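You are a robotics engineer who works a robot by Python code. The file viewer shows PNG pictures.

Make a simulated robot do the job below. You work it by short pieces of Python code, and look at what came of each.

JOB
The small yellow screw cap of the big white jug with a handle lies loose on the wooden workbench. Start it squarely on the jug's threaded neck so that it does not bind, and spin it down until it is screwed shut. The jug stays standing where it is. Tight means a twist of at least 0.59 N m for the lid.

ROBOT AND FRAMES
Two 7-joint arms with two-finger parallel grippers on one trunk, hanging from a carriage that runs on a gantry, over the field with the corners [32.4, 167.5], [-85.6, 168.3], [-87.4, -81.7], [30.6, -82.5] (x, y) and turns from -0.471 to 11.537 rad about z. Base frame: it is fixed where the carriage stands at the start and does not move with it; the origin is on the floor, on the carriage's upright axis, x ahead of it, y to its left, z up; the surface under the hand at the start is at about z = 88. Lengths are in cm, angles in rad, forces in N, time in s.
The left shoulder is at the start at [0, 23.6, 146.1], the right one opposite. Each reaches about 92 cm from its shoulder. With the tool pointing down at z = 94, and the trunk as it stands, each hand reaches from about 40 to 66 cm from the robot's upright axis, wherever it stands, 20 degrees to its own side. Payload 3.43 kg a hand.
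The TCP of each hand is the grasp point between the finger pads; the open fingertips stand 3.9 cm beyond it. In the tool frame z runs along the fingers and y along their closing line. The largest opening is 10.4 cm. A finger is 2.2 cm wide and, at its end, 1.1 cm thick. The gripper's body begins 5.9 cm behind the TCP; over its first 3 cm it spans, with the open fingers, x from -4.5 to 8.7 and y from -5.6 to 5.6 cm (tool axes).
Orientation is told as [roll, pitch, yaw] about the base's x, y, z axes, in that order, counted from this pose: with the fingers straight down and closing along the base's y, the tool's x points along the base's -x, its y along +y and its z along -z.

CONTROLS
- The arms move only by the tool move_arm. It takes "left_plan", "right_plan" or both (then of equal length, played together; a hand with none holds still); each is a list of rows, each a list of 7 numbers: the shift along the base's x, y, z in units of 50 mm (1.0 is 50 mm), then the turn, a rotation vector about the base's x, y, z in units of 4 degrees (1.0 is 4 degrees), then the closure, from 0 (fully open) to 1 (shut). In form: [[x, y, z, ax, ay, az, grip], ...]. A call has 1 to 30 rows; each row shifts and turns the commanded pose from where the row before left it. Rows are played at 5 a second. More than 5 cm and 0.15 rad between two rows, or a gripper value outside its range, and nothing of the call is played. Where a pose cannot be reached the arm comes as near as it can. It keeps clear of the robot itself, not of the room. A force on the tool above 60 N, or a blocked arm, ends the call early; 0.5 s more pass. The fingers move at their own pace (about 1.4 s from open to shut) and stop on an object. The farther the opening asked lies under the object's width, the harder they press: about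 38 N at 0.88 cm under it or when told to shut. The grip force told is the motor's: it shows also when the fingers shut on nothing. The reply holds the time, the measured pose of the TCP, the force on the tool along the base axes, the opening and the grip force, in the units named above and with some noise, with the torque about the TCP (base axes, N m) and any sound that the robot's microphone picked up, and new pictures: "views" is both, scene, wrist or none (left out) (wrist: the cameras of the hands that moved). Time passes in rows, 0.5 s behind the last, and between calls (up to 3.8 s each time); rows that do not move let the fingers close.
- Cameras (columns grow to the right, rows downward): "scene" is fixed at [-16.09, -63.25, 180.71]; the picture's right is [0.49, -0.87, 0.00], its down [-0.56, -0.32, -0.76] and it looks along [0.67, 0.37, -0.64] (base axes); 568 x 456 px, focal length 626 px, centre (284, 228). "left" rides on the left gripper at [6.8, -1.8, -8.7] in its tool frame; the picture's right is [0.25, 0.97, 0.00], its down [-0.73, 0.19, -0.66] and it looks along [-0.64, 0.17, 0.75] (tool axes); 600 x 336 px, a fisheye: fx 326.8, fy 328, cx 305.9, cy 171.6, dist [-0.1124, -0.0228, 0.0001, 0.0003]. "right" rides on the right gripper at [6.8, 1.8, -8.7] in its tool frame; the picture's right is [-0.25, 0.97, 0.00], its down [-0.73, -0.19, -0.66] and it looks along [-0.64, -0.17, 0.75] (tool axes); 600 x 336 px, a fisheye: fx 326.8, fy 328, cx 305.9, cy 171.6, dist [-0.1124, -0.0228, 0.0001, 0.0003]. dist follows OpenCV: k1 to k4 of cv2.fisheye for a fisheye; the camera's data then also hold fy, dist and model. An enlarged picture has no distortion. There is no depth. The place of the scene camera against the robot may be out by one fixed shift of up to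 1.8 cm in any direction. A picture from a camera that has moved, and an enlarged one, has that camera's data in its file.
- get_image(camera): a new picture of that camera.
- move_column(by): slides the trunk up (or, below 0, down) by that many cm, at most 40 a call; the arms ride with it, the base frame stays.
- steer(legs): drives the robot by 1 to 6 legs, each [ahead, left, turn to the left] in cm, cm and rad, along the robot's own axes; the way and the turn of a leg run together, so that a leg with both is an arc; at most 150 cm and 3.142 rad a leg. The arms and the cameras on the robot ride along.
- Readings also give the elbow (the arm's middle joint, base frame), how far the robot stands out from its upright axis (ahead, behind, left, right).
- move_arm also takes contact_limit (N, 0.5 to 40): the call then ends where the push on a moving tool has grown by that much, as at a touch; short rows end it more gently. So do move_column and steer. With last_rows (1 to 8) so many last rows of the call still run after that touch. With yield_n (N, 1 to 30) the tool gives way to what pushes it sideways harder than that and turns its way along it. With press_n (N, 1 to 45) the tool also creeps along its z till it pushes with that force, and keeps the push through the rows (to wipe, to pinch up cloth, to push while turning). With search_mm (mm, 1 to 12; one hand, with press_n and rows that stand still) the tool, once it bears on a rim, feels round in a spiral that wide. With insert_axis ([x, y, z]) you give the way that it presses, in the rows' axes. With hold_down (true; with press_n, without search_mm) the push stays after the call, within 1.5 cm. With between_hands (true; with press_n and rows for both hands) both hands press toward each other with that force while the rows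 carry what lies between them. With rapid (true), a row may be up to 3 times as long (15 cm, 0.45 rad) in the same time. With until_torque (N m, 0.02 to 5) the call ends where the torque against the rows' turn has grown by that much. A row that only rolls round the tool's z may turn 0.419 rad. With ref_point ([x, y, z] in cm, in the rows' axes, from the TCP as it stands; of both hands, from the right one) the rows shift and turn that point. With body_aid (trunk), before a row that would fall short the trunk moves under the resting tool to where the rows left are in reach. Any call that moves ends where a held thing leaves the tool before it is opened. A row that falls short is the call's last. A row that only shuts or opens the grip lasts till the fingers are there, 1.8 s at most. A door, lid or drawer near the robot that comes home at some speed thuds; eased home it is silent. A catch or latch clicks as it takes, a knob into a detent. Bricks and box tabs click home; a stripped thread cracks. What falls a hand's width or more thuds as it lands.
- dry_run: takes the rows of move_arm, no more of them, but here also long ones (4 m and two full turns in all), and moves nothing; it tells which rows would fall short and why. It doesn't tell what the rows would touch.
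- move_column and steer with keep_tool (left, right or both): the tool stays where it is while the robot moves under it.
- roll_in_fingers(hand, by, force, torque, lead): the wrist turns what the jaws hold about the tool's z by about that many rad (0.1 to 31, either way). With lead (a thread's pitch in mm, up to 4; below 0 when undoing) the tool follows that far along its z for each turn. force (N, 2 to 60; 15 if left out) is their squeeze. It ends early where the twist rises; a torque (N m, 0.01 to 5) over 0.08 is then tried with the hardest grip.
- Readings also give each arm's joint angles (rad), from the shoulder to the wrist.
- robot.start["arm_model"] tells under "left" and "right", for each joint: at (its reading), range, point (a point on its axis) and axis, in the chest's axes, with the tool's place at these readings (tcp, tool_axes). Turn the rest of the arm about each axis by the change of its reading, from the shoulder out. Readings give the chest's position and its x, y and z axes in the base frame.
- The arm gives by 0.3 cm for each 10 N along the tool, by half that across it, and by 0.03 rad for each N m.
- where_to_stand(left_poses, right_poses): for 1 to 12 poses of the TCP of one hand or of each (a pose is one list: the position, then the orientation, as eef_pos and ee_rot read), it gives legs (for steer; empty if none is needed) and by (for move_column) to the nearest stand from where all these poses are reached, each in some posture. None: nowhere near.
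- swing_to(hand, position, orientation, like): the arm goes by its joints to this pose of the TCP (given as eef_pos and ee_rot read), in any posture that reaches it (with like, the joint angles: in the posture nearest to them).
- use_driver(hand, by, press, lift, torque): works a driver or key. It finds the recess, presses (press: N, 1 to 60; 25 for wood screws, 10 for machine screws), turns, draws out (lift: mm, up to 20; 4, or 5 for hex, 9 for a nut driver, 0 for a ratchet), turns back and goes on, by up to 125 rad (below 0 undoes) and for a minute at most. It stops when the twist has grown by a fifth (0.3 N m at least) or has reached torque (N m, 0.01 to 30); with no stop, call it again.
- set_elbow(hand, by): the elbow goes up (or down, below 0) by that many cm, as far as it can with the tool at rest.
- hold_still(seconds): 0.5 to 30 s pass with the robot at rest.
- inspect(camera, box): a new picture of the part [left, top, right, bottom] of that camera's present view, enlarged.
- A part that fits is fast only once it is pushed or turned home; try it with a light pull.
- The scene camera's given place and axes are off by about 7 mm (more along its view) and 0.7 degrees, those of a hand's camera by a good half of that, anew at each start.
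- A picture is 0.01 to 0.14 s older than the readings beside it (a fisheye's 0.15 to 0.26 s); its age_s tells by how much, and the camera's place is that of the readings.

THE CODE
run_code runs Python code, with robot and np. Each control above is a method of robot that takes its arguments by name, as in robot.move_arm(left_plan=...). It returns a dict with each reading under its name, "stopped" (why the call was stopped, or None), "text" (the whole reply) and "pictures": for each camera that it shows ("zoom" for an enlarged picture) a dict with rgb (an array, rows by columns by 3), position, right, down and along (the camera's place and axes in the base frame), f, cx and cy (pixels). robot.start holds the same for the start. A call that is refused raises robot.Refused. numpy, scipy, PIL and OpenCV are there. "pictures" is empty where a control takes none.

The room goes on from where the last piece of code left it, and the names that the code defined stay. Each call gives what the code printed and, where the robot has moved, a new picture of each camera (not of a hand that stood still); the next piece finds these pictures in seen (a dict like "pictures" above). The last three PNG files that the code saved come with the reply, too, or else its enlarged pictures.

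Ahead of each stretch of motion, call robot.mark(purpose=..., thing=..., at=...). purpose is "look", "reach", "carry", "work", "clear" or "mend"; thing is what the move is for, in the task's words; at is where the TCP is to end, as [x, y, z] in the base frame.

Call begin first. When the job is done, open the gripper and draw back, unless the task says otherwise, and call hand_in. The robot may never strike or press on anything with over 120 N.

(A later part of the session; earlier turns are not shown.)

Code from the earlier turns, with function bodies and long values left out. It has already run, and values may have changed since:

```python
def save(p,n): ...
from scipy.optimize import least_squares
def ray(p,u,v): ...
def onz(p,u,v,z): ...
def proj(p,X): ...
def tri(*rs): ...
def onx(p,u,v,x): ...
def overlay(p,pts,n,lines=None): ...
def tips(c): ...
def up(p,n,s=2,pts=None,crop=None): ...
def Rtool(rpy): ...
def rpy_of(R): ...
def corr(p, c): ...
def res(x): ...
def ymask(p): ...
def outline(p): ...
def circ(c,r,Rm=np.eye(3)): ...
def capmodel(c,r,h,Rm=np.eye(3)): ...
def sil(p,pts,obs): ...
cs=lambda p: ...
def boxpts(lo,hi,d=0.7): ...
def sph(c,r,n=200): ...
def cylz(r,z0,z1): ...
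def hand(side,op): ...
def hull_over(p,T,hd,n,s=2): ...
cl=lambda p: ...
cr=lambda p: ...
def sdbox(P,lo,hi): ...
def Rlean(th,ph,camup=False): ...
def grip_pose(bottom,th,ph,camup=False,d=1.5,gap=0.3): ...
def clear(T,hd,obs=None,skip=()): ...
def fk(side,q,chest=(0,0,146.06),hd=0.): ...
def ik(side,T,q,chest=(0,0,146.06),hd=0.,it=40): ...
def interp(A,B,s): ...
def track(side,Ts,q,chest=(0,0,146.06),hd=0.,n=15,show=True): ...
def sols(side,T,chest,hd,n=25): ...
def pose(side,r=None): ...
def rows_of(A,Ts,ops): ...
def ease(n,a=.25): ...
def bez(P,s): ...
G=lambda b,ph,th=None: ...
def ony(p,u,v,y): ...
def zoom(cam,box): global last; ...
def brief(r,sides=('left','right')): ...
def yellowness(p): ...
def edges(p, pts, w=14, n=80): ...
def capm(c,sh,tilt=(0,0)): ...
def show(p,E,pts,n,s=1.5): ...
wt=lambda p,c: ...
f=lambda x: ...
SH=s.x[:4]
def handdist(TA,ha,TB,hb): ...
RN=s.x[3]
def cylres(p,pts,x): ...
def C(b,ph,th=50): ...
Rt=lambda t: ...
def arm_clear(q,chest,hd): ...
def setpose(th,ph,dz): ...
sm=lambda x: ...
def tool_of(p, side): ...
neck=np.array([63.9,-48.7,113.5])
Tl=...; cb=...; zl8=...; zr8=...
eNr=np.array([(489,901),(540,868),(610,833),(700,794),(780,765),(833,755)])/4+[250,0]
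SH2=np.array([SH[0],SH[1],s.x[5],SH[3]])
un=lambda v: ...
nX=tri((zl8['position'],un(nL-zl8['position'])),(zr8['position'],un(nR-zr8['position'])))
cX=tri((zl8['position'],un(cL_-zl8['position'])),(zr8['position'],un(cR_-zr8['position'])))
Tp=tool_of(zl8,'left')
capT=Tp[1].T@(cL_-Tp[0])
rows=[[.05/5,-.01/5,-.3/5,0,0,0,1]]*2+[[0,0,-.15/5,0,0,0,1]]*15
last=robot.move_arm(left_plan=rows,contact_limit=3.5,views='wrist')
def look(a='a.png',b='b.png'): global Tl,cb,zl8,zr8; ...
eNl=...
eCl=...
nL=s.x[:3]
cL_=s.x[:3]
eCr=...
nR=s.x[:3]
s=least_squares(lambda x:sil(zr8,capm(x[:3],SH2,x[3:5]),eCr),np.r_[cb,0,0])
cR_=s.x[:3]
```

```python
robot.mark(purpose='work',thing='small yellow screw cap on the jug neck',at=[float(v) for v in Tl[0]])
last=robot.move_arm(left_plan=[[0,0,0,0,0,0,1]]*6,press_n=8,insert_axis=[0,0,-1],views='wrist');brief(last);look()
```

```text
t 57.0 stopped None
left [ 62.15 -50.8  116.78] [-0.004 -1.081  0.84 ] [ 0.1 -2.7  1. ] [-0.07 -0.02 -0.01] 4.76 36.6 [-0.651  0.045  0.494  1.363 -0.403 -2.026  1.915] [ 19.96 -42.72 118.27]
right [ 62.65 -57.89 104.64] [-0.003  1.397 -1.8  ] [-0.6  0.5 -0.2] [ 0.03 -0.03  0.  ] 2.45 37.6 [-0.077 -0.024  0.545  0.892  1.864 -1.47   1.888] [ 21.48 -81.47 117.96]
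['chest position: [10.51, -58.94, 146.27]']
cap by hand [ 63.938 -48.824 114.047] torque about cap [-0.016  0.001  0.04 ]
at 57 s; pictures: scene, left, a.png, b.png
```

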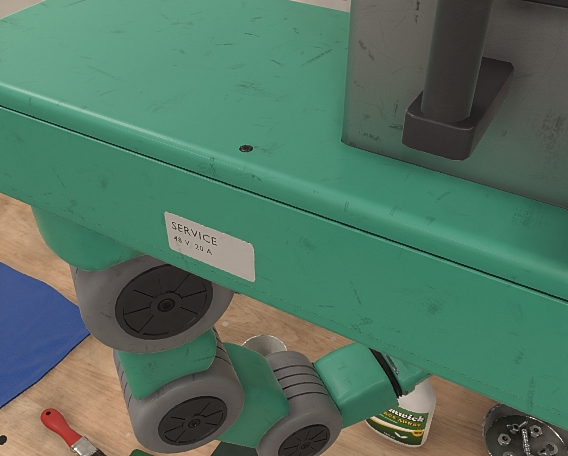

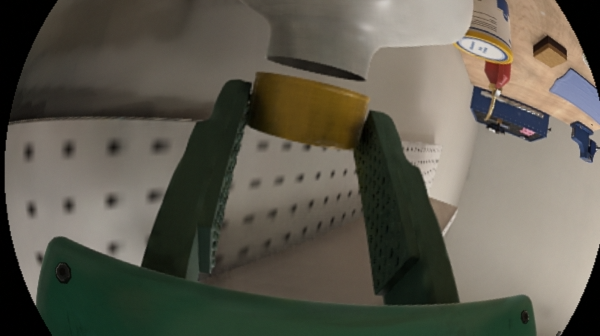

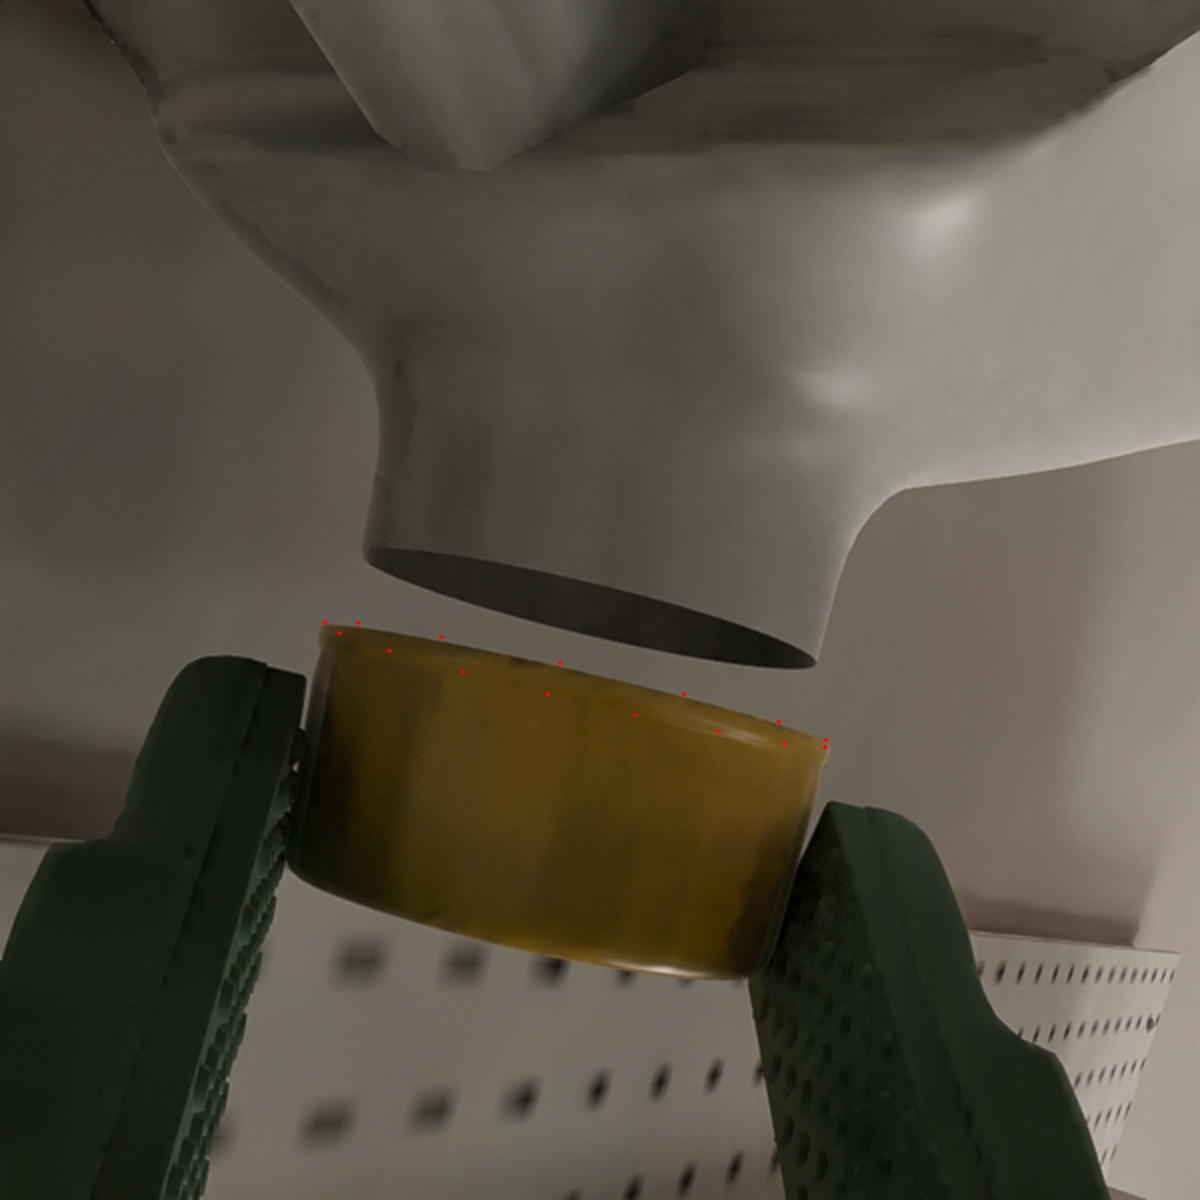

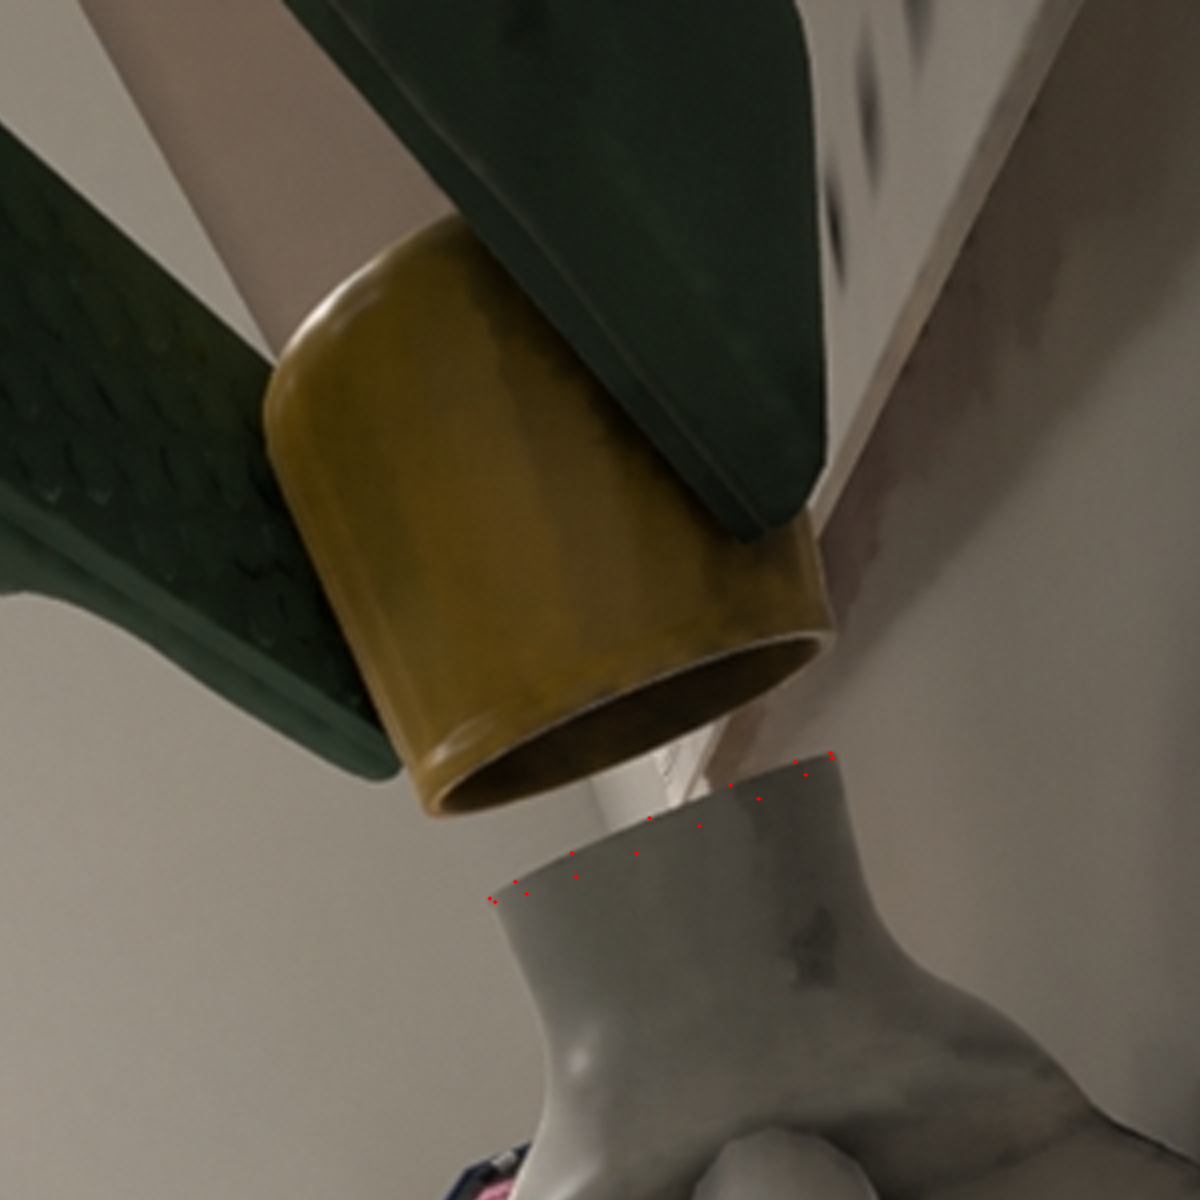

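```python
def phi_now():
    z=pose('left')[1][:,2];return np.degrees(np.arctan2(-z[1],-z[0]))%360
def stroke(deg,n,press=7,ut=.4,shift=(0,0,0)):
    Tl=pose('left');ref=Rlean(62,phi_now())@capT;d=np.diff(np.r_[0,ease(n,.2)])
    rows=[[0,0,0,0,0,float(-deg*k/4),1] for k in d]
    rows[0][:3]=[float(v)/5 for v in shift]
    return robot.move_arm(left_plan=rows,ref_point=[float(ref[0]),float(ref[1]),float(ref[2])],press_n=press,insert_axis=[0,0,-1],until_torque=ut,views='wrist')
last=stroke(80,15,shift=(0,-.05,0));brief(last);print(phi_now());look()
```

```text
t 60.4 stopped None
left [ 61.58 -47.29 115.91] [ 0.008 -1.089 -0.568] [-1.4 -2.6  7.5] [-0.01 -0.1  -0.09] 4.76 36.5 [-0.065 -0.435  0.555  1.813  0.852 -1.141 -0.269] [  8.82 -35.31 115.96]
right [ 62.65 -57.89 104.65] [-0.001  1.393 -1.802] [-1.7  0.7  0.4] [-0.06  0.02  0.  ] 2.45 38.1 [-0.077 -0.026  0.548  0.895  1.859 -1.468  1.892] [ 21.48 -81.47 117.96]
['chest position: [10.51, -58.94, 146.27]']
147.97324186606437
cap by hand [ 63.862 -48.709 113.199] torque about cap [ 0.167  0.033 -0.011]
at 60 s; pictures: scene, left, a.png, b.png
```

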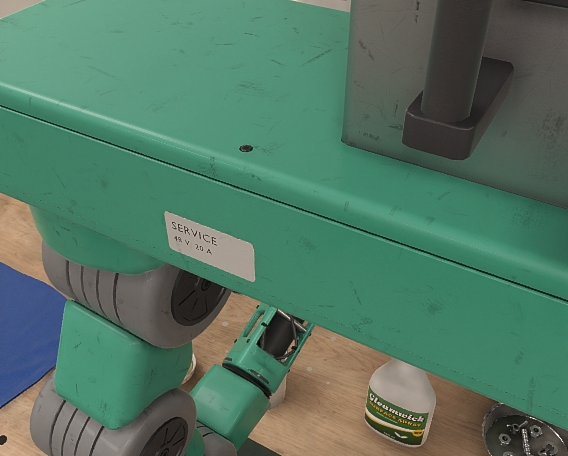

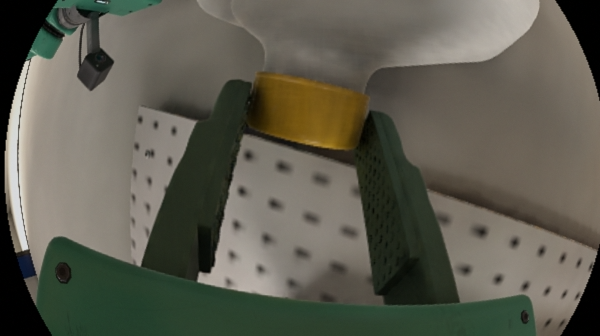

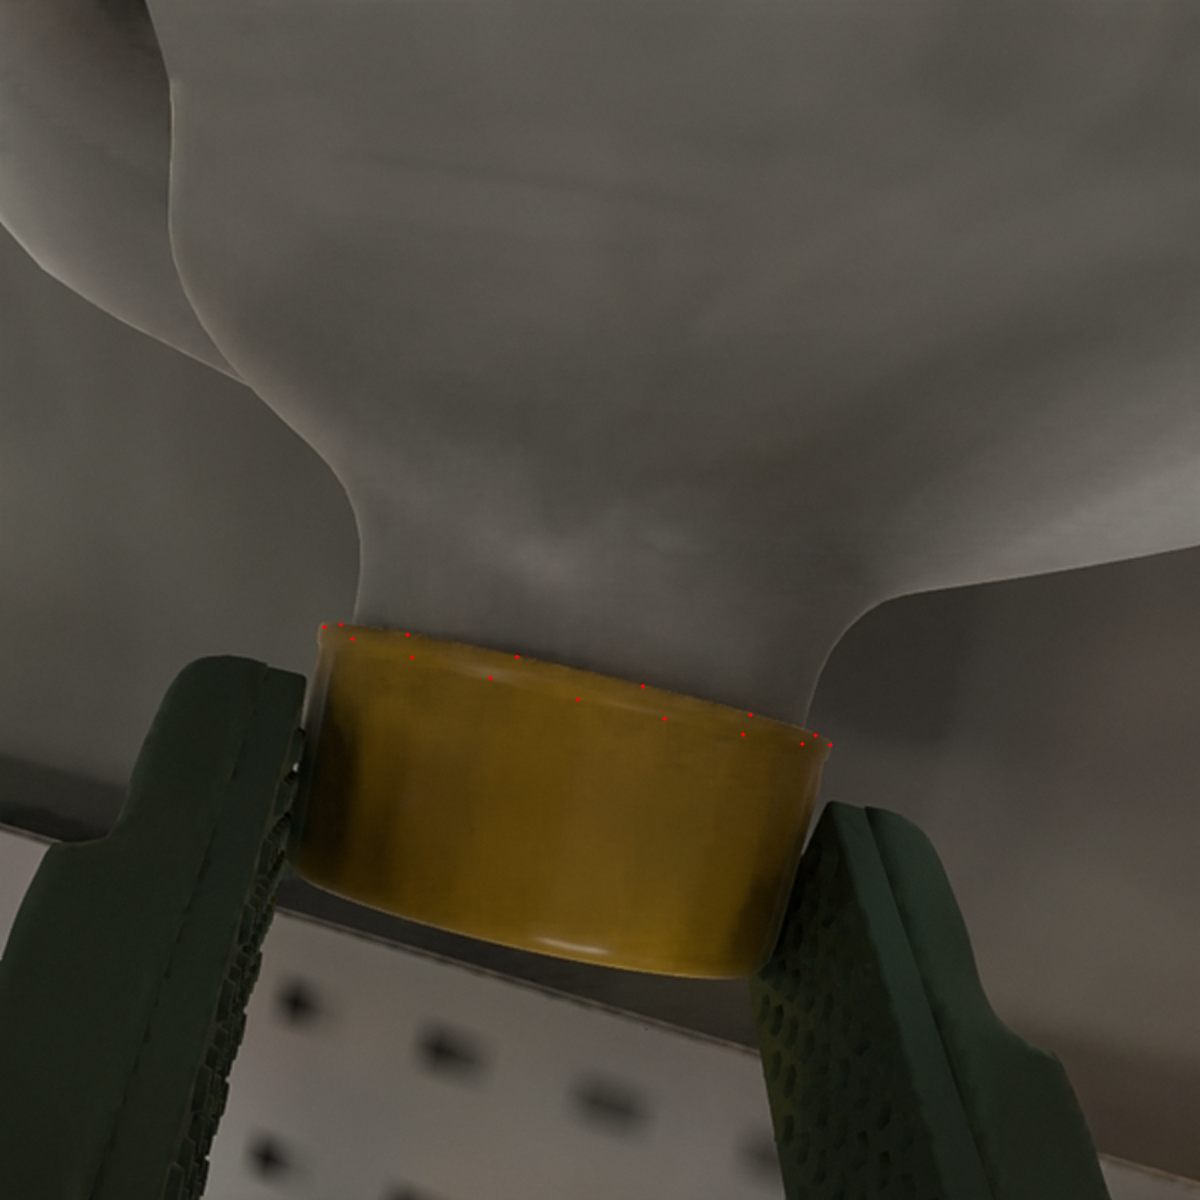

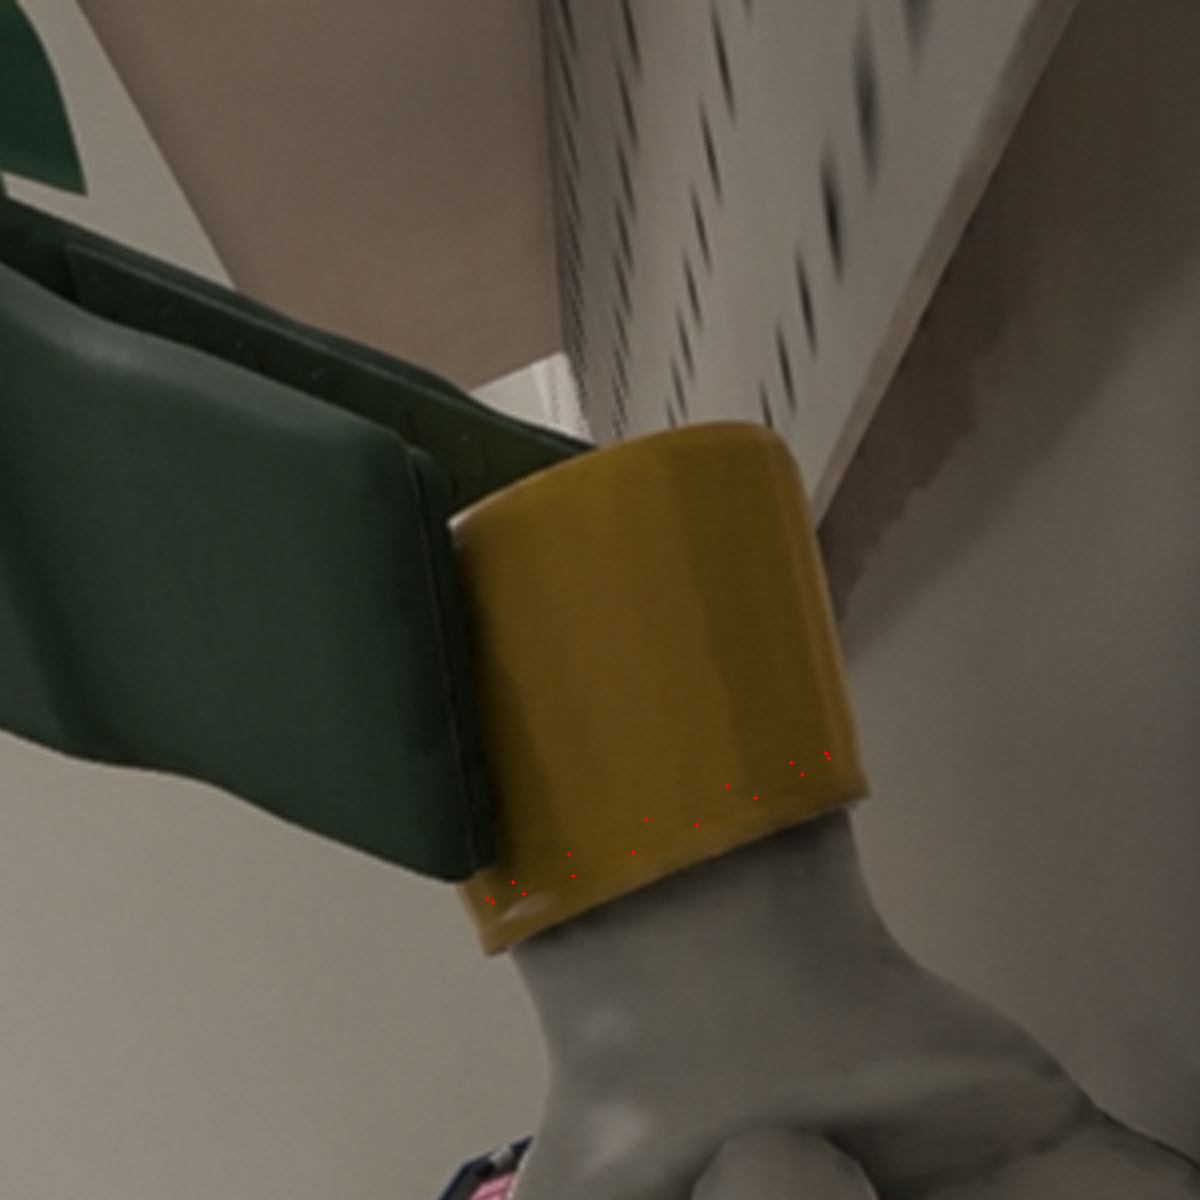

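```python
ZR=dict(zr8)
def capheight():
    p=zoom('right',[40,0,430,6]);a=yellowness(p);Y=a[...,1]-a[...,2];out=[]
    for u in range(400,450,5):
        v=np.arange(190,260);g=np.gradient(Y[v,u]);k=int(np.argmin(g));w=-g[k-2:k+3];vv=(v[k-2:k+3]*w).sum()/w.sum()+.5
        o,d=ray(ZR,u+.5,vv);oc=o[:2]-nR[:2];A_=d[:2]@d[:2];B_=oc@d[:2];t=(-B_-np.sqrt(B_**2-A_*(oc@oc-2.38**2)))/A_
        out.append((o+d*t)[2])
    return round(float(np.median(out)-nR[2]),3)
print('cap bottom against rim',capheight())
axis=np.array([63.88,-48.76])
def back(ph1=227,dz=.25,n=11):
    Tl=pose('left');ph0=phi_now();ref=Rlean(62,ph0)@capT;d=np.diff(np.r_[0,ease(n,.2)])
    g=1-6.2/10.4
    rows=[[0,0,0,0,0,0,g]]+[[0,0,float(dz*k/5),0,0,float((ph1-ph0)*k/4),g] for k in d]
    return robot.move_arm(left_plan=rows,ref_point=[float(v) for v in ref],views='wrist')
last=back(n=12);brief(last);print(phi_now(),capheight());look()
```

```text
cap bottom against rim -0.378
t 64.9 stopped None
left [ 62.01 -50.81 115.66] [ 0.002 -1.083  0.818] [ 0.2  0.4 -0.5] [-0.03  0.01  0.  ] 6.22 0.0 [-0.653  0.003  0.534  1.33  -0.424 -1.979  1.908] [ 19.31 -42.18 117.83]
right [ 62.65 -57.89 104.65] [-0.003  1.395 -1.802] [ 1.3 -0.5  0.2] [-0.02 -0.01  0.01] 2.45 38.0 [-0.077 -0.026  0.546  0.895  1.861 -1.47   1.89 ] [ 21.48 -81.47 117.96]
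['chest position: [10.5, -58.93, 146.27]']
226.9976688215841 -0.388
cap by hand [ 63.829 -48.854 112.932] torque about cap [-0.031  0.006 -0.003]
at 65 s; pictures: scene, left, a.png, b.png
```

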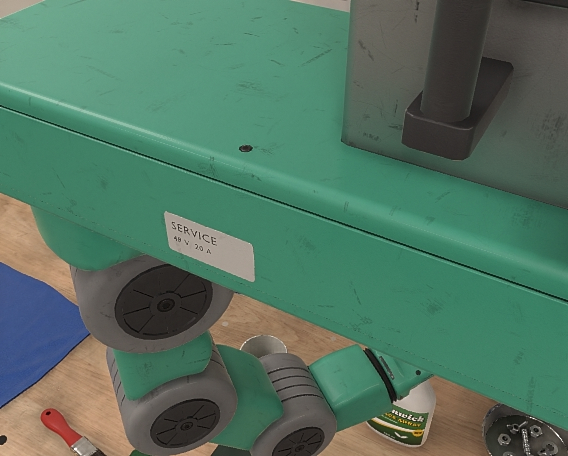

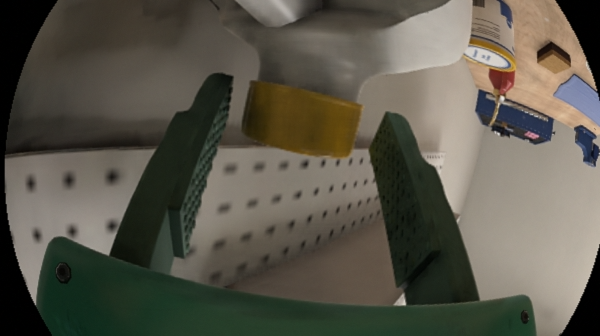

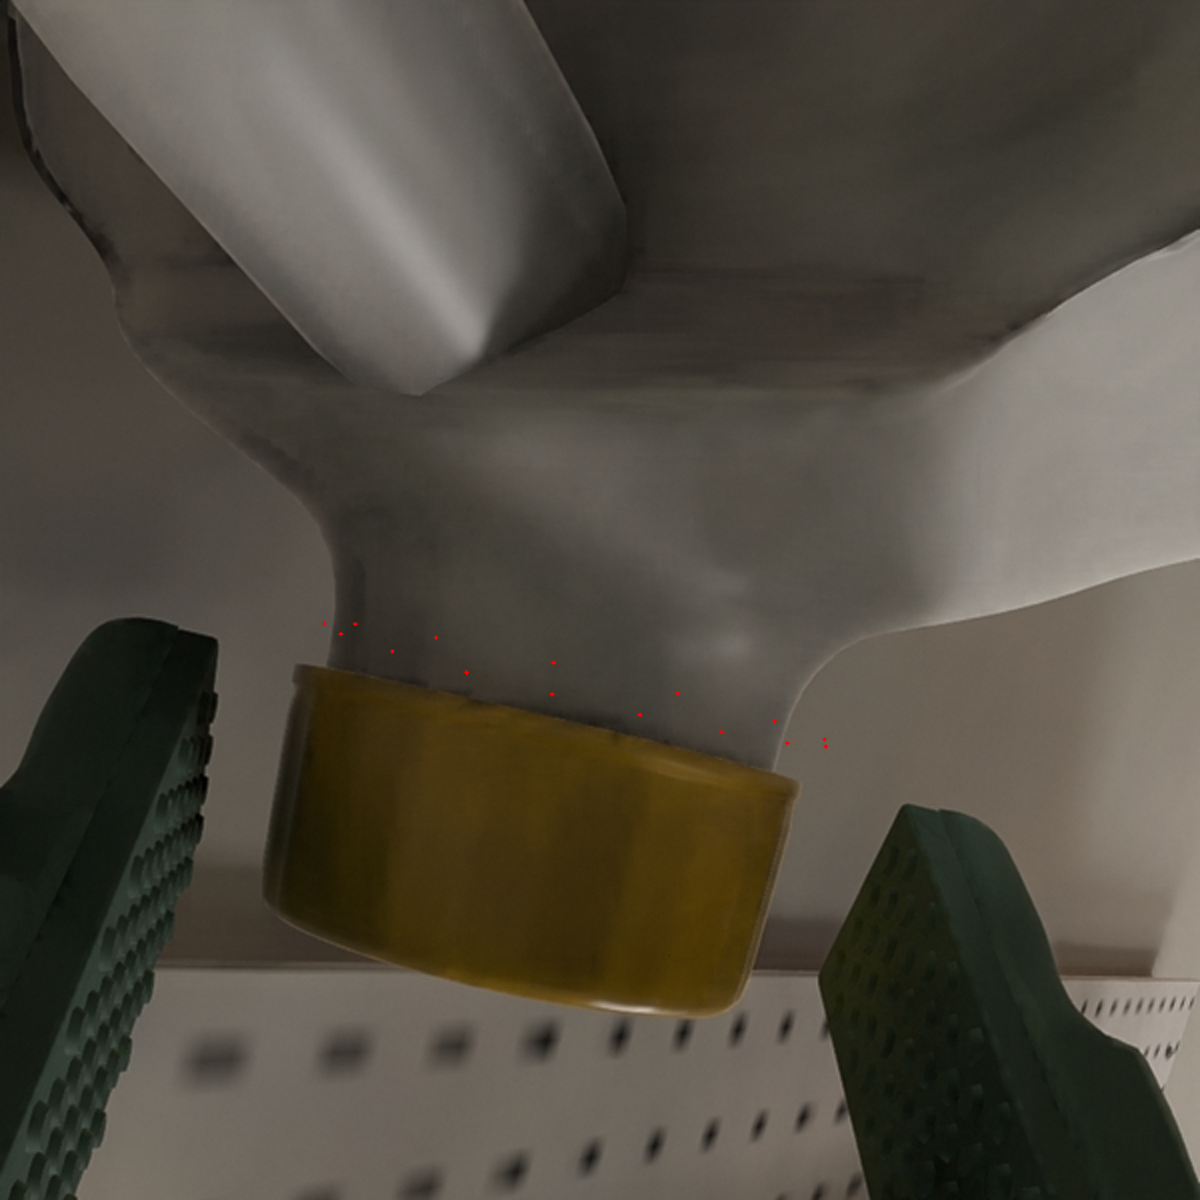

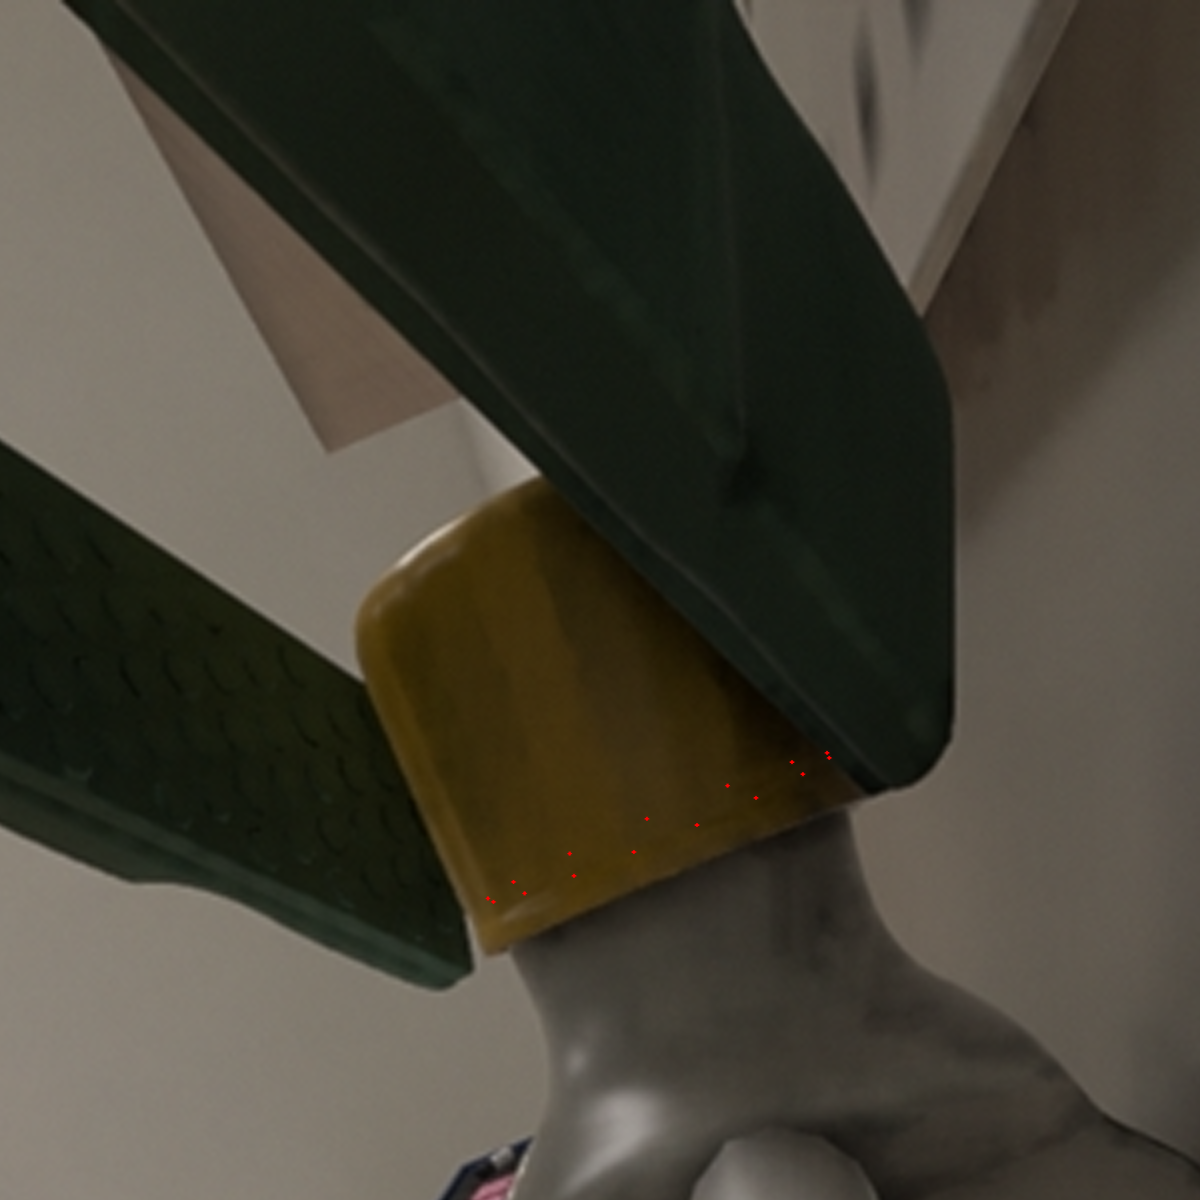

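```python
def capfitL():
    p=cl(zoom('left',[200,10,430,150]));Tp=tool_of(p,'left');c=Tp[0]+Tp[1]@capT;x=np.r_[c,0,0]
    for w in (30,8):
        e=edges(p,capm(x[:3],SH2,x[3:]),w)
        s=least_squares(lambda x:sil(p,capm(x[:3],SH2,x[3:]),e),x,loss='soft_l1');x=s.x
    print('cap seen',x[:3],'tilt',np.degrees(x[3:]),'off hand',x[:3]-c,'res',round(float(np.median(np.abs(s.fun))),2))
    return x[:3]-c
off=capfitL()
def shut(off):
    off=np.clip(off,-.5,.5)
    return robot.move_arm(left_plan=[[float(v)/5 for v in off]+[0,0,0,1-5.6/10.4],[0,0,0,0,0,0,1]],views='none')
if np.abs(off).max()<.6:
    last=shut(off);brief(last,['left'])
    last=stroke(82,14,press=6);brief(last);print(phi_now(),capheight());look()
```

```text
cap seen [ 64.129 -48.607 113.215] tilt [ 0.436 -0.897] off hand [0.257 0.204 0.43 ] res 1.4
t 66.2 stopped None
left [ 62.31 -50.44 115.98] [ 0.    -1.084  0.822] [-0.8  0.2  0.3] [ 0.02 -0.03 -0.02] 4.72 36.0 [-0.646  0.009  0.538  1.332 -0.424 -1.976  1.897] [ 19.6  -42.27 118.28]
['chest position: [10.5, -58.92, 146.27]']
t 69.4 stopped None
left [ 62.06 -47.33 115.94] [ 0.003 -1.089 -0.618] [-1.  -8.2  7.1] [-0.1   0.1  -0.15] 4.72 36.4 [-0.038 -0.435  0.607  1.751  0.942 -1.185 -0.337] [ 10.12 -35.34 116.18]
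right [ 62.65 -57.89 104.65] [-0.003  1.391 -1.8  ] [-1.   3.8  0.5] [-0.22  0.11 -0.04] 2.45 38.2 [-0.077 -0.026  0.548  0.895  1.857 -1.468  1.894] [ 21.48 -81.47 117.96]
['chest position: [10.51, -58.96, 146.27]']
144.78517596925417 -0.459
cap by hand [ 64.258 -48.876 113.229] torque about cap [0.232 0.229 0.046]
at 69 s; pictures: scene, left, a.png, b.png
```

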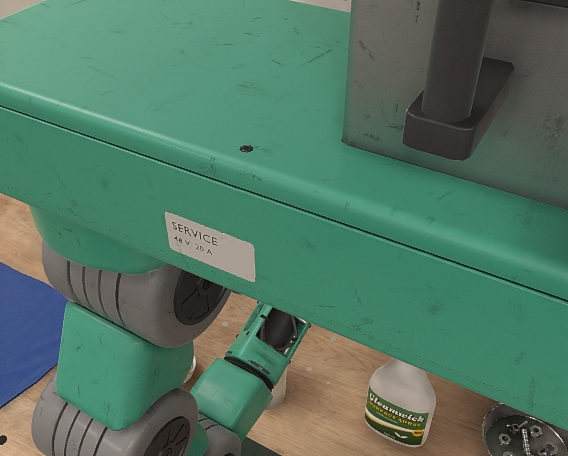

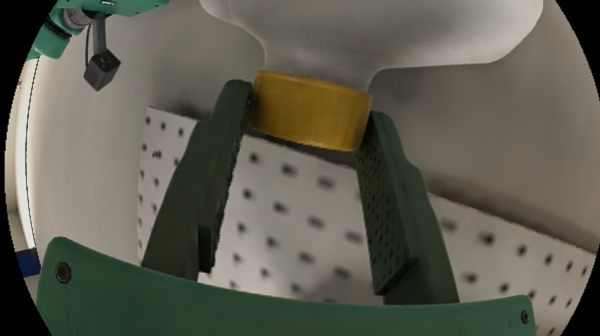

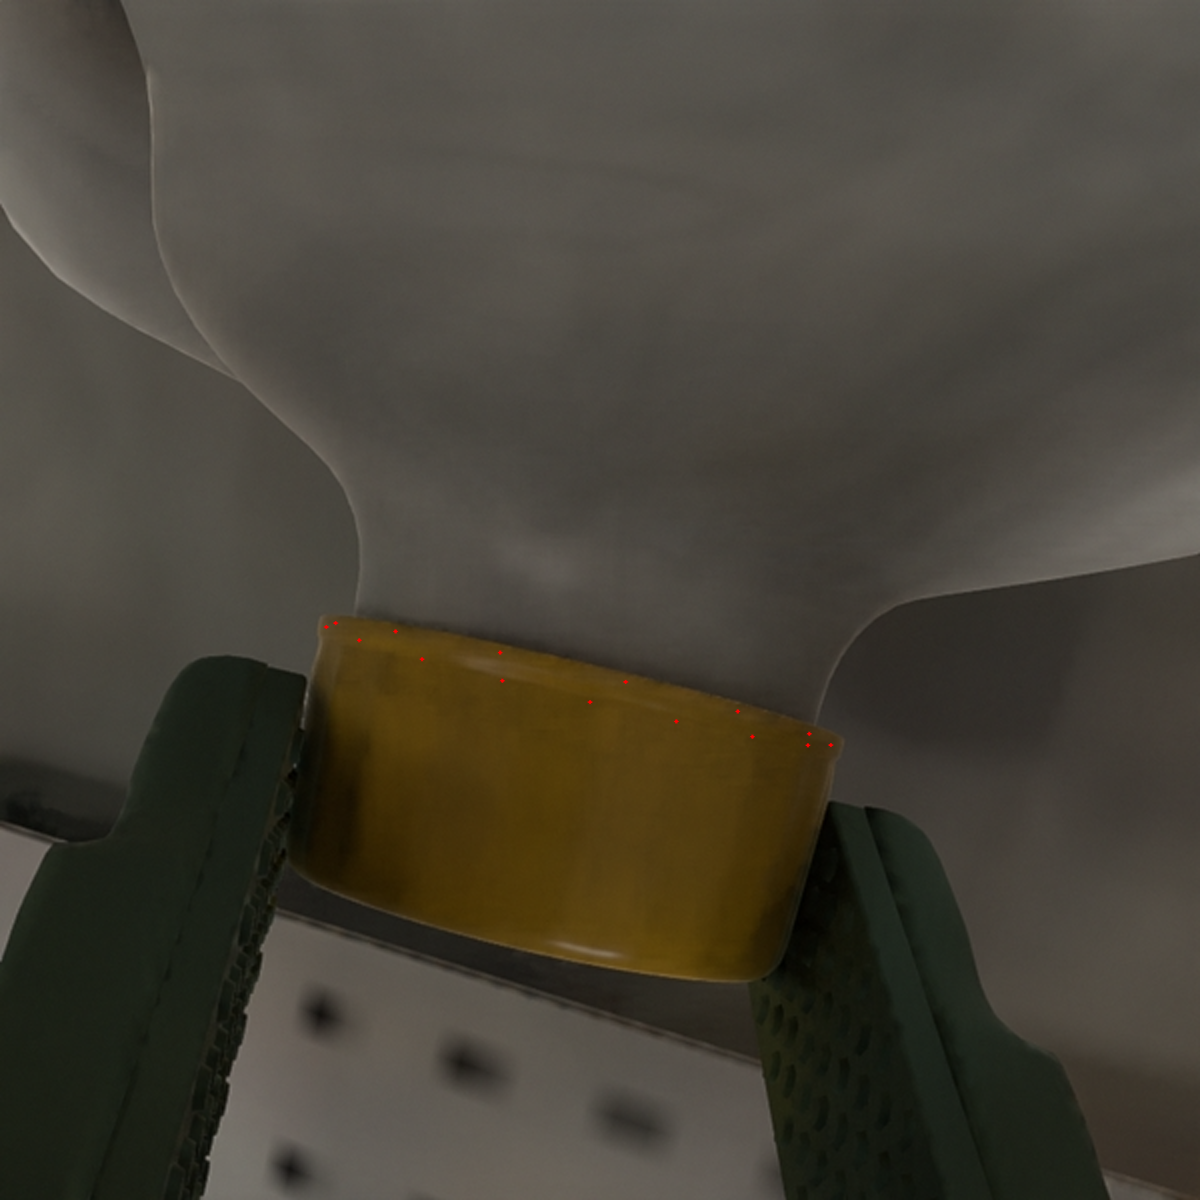

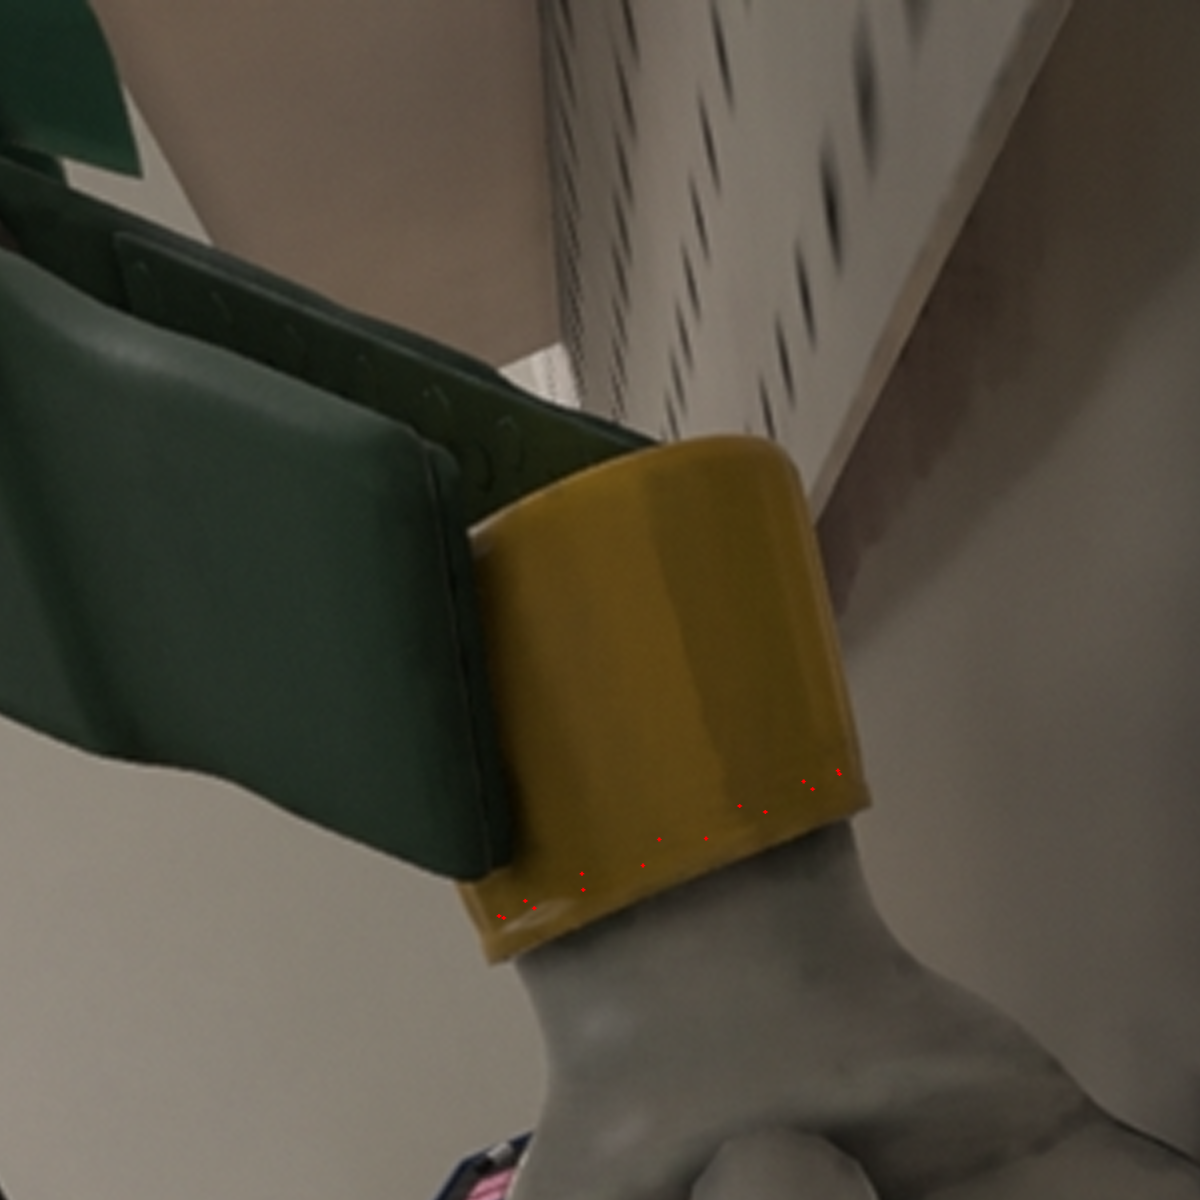

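```python
def back(ph1=227,dz=.42,n=11):
    Tl=pose('left');ph0=phi_now();ref=Rlean(62,ph0)@capT;d=np.diff(np.r_[0,ease(n,.12)])
    g=1-6.0/10.4
    rows=[[0,0,float(dz/5),0,0,0,g]]+[[0,0,0,0,0,float((ph1-ph0)*k/4),g] for k in d]+[[0,0,0,0,0,0,1]]
    return robot.move_arm(left_plan=rows,ref_point=[float(v) for v in ref],views='none')
last=back(n=12);brief(last,['left']);print(phi_now(),capheight())
capT=capT-0.4*np.array([-np.cos(np.radians(62)),0,np.sin(np.radians(62))])
if last['stopped'] is None and 4.5<last['left_grip_width']<4.9:
    last=stroke(82,14,press=5);brief(last);print(phi_now(),capheight());look()
```

```text
t 73.7 stopped None
left [ 62.34 -50.53 115.69] [ 0.007 -1.082  0.821] [-1.3  0.2  0.3] [-0.03 -0.01 -0.02] 4.74 35.9 [-0.648 -0.009  0.586  1.283 -0.424 -1.979  1.913] [ 19.76 -42.56 118.86]
['chest position: [10.5, -58.92, 146.27]']
227.4940984241704 -0.465
t 76.9 stopped None
left [ 61.79 -47.3  115.58] [ 0.008 -1.083 -0.61 ] [-3.8  3.6  4.1] [ 0.16 -0.08  0.04] 4.74 36.6 [-0.049 -0.471  0.66   1.721  0.909 -1.157 -0.33 ] [  9.38 -35.32 116.36]
right [ 62.66 -57.89 104.65] [-0.003  1.391 -1.8  ] [-0.3 -1.6  0.4] [-0.03  0.   -0.03] 2.45 37.5 [-0.075 -0.026  0.548  0.895  1.857 -1.47   1.894] [ 21.48 -81.47 117.96]
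['chest position: [10.49, -58.9, 146.27]']
145.568456295356 -0.547
cap by hand [ 63.667 -48.577 112.852] torque about cap [ 0.114 -0.107  0.021]
at 77 s; pictures: scene, a.png, b.png
```

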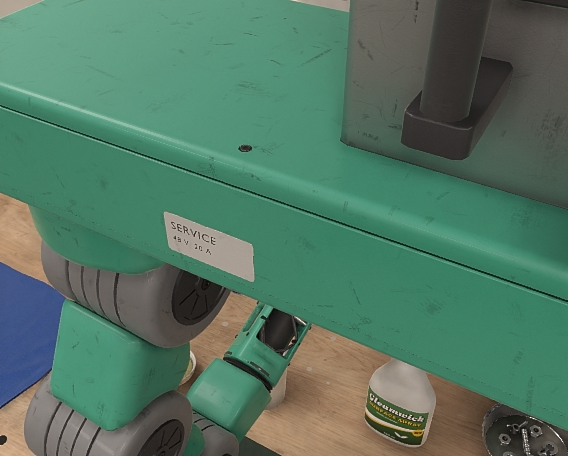

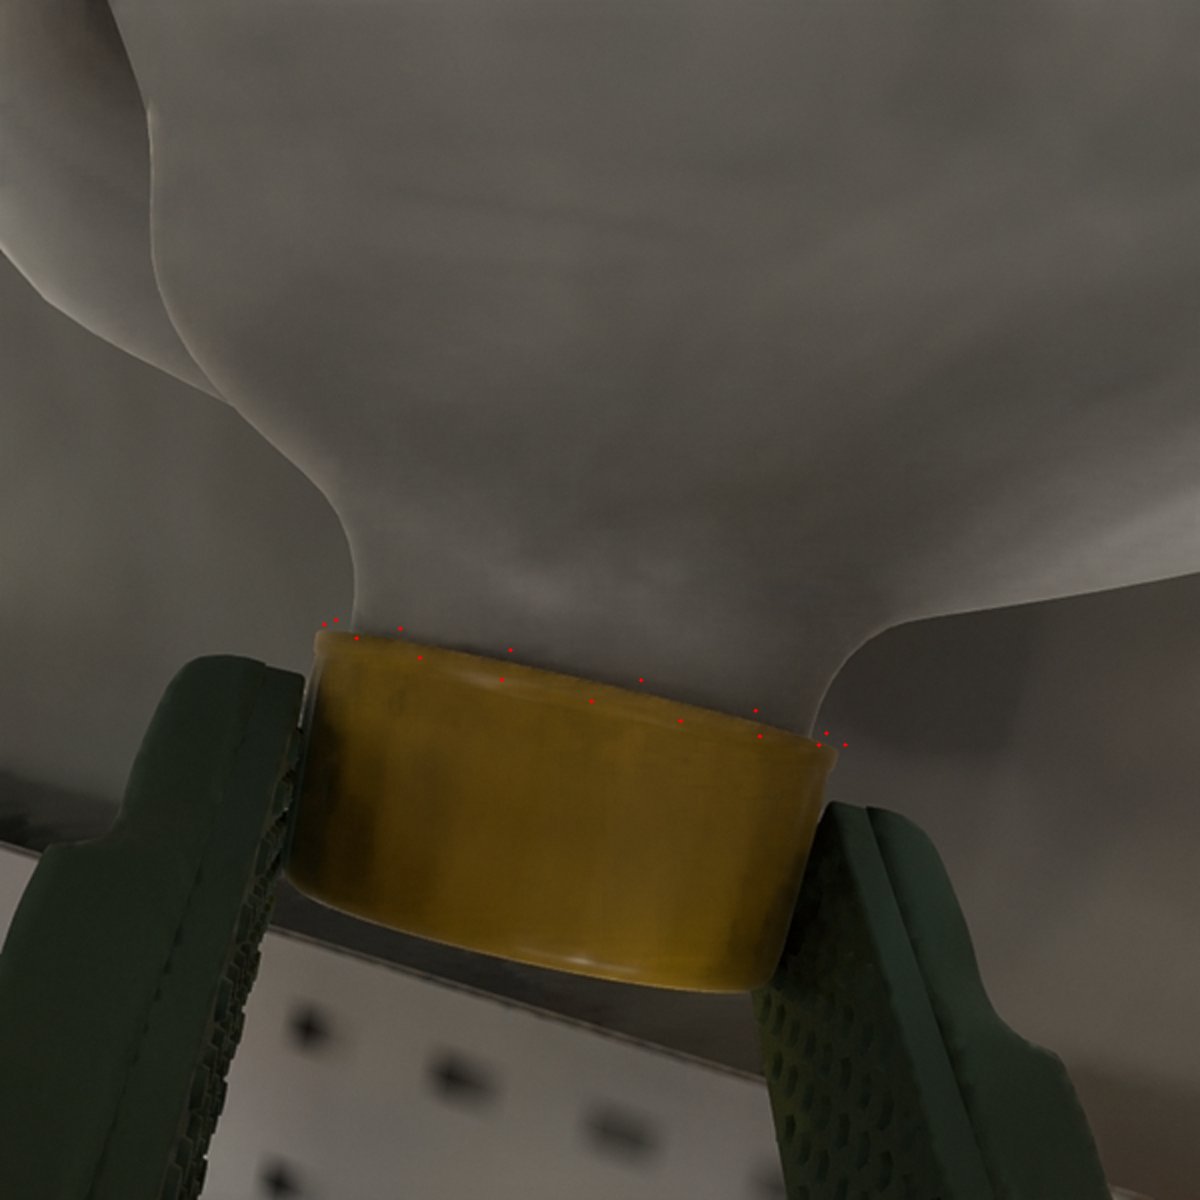

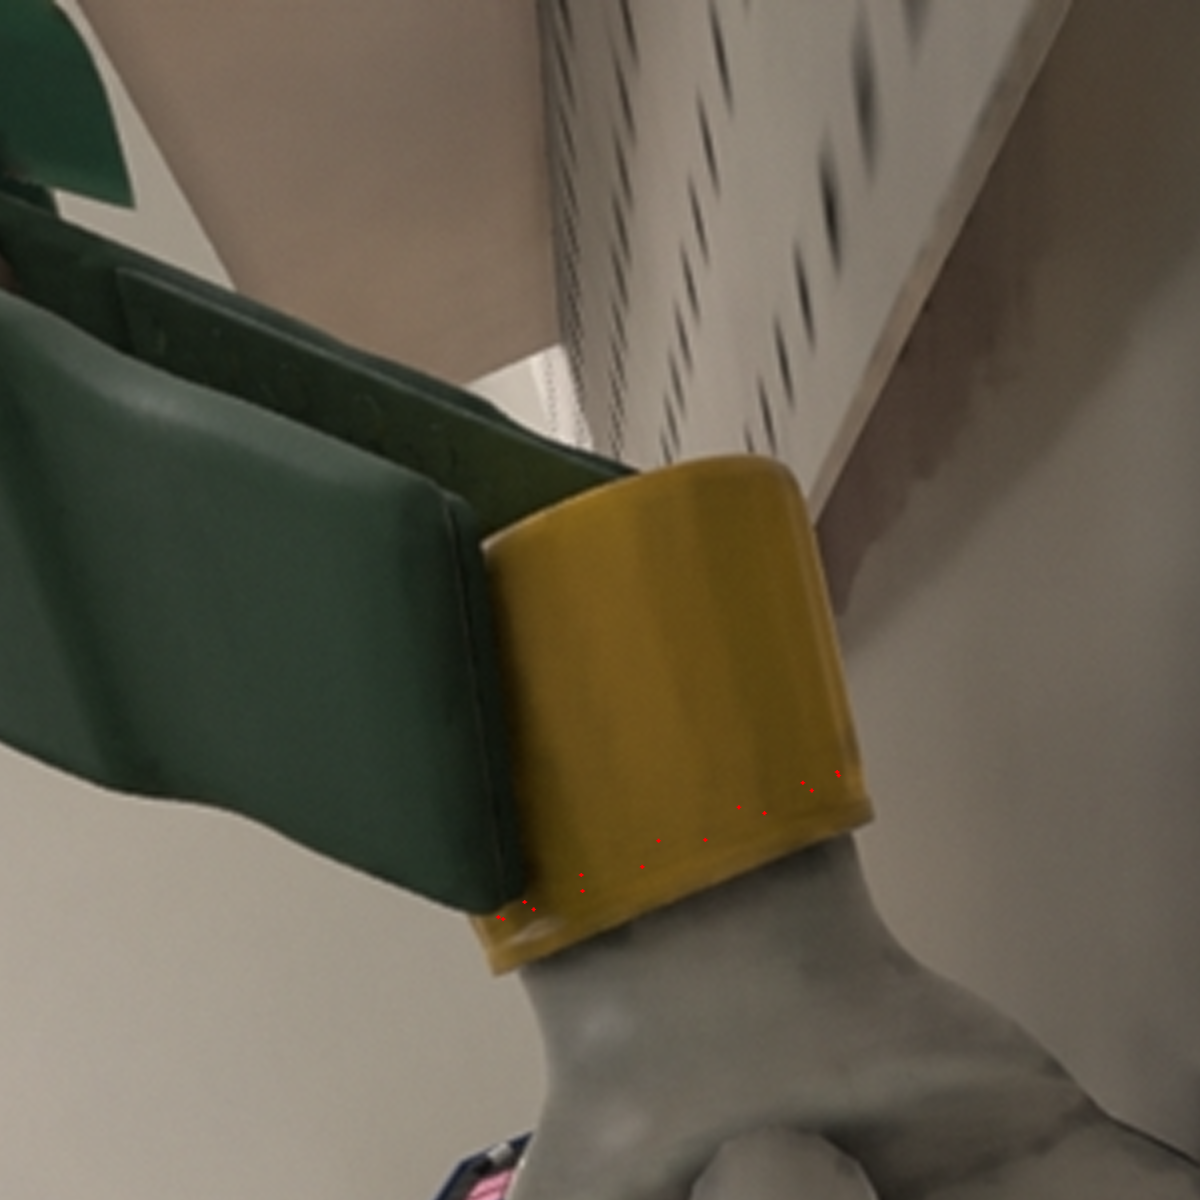

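```python
def turn(deg,n,ut=.25,shift=(0,0,0),a=.1):
    ref=Rlean(62,phi_now())@capT;d=np.diff(np.r_[0,ease(n,a)])
    rows=[[float(shift[0]*k/5),float(shift[1]*k/5),float((shift[2]-.34*deg/360)*k/5),0,0,float(-deg*k/4),1] for k in d]
    return robot.move_arm(left_plan=rows,ref_point=[float(v) for v in ref],until_torque=ut,views='wrist')
last=back(n=12,dz=.45);brief(last,['left']);print(phi_now(),capheight())
capT=capT+0.13*np.array([-np.cos(np.radians(62)),0,np.sin(np.radians(62))])
if last['stopped'] is None and 4.5<last['left_grip_width']<4.9:
    last=turn(82,22,shift=(-.12,0,0));brief(last);print(phi_now(),capheight());look()
```

```text
t 81.2 stopped None
left [ 62.22 -50.62 115.58] [-0.01  -1.078  0.82 ] [ 2.9 -2.1  0.2] [-0.05  0.   -0.06] 4.74 36.6 [-0.646 -0.047  0.637  1.265 -0.429 -1.953  1.904] [ 19.38 -42.19 118.77]
['chest position: [10.51, -58.94, 146.27]']
226.3322059631943 -0.556
t 83.1 stopped stopped in row 8 (left hand): the torque grew by the amount asked; the commanded pose is now the measured one
left [ 61.77 -49.99 115.6 ] [-0.013 -1.08   0.469] [-0.3 -1.  -0.2] [-0.05 -0.04 -0.39] 4.74 36.9 [-0.593 -0.305  0.679  1.525 -0.457 -1.541  1.471] [ 13.91 -37.92 117.16]
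right [ 62.68 -57.92 104.65] [-0.003  1.392 -1.797] [ 0.2 -0.5  0.4] [ 0.   -0.05  0.1 ] 2.45 37.4 [-0.075 -0.021  0.546  0.89   1.862 -1.475  1.892] [ 21.31 -81.37 117.98]
['chest position: [10.51, -58.93, 146.27]', 'stopped in row 8 (left hand): the torque grew by the amount asked; the commanded pose is now the measured one']
206.0271981608263 -0.588
cap by hand [ 63.923 -48.946 112.865] torque about cap [-0.021 -0.053 -0.372]
at 83 s; pictures: scene, left, a.png, b.png
```

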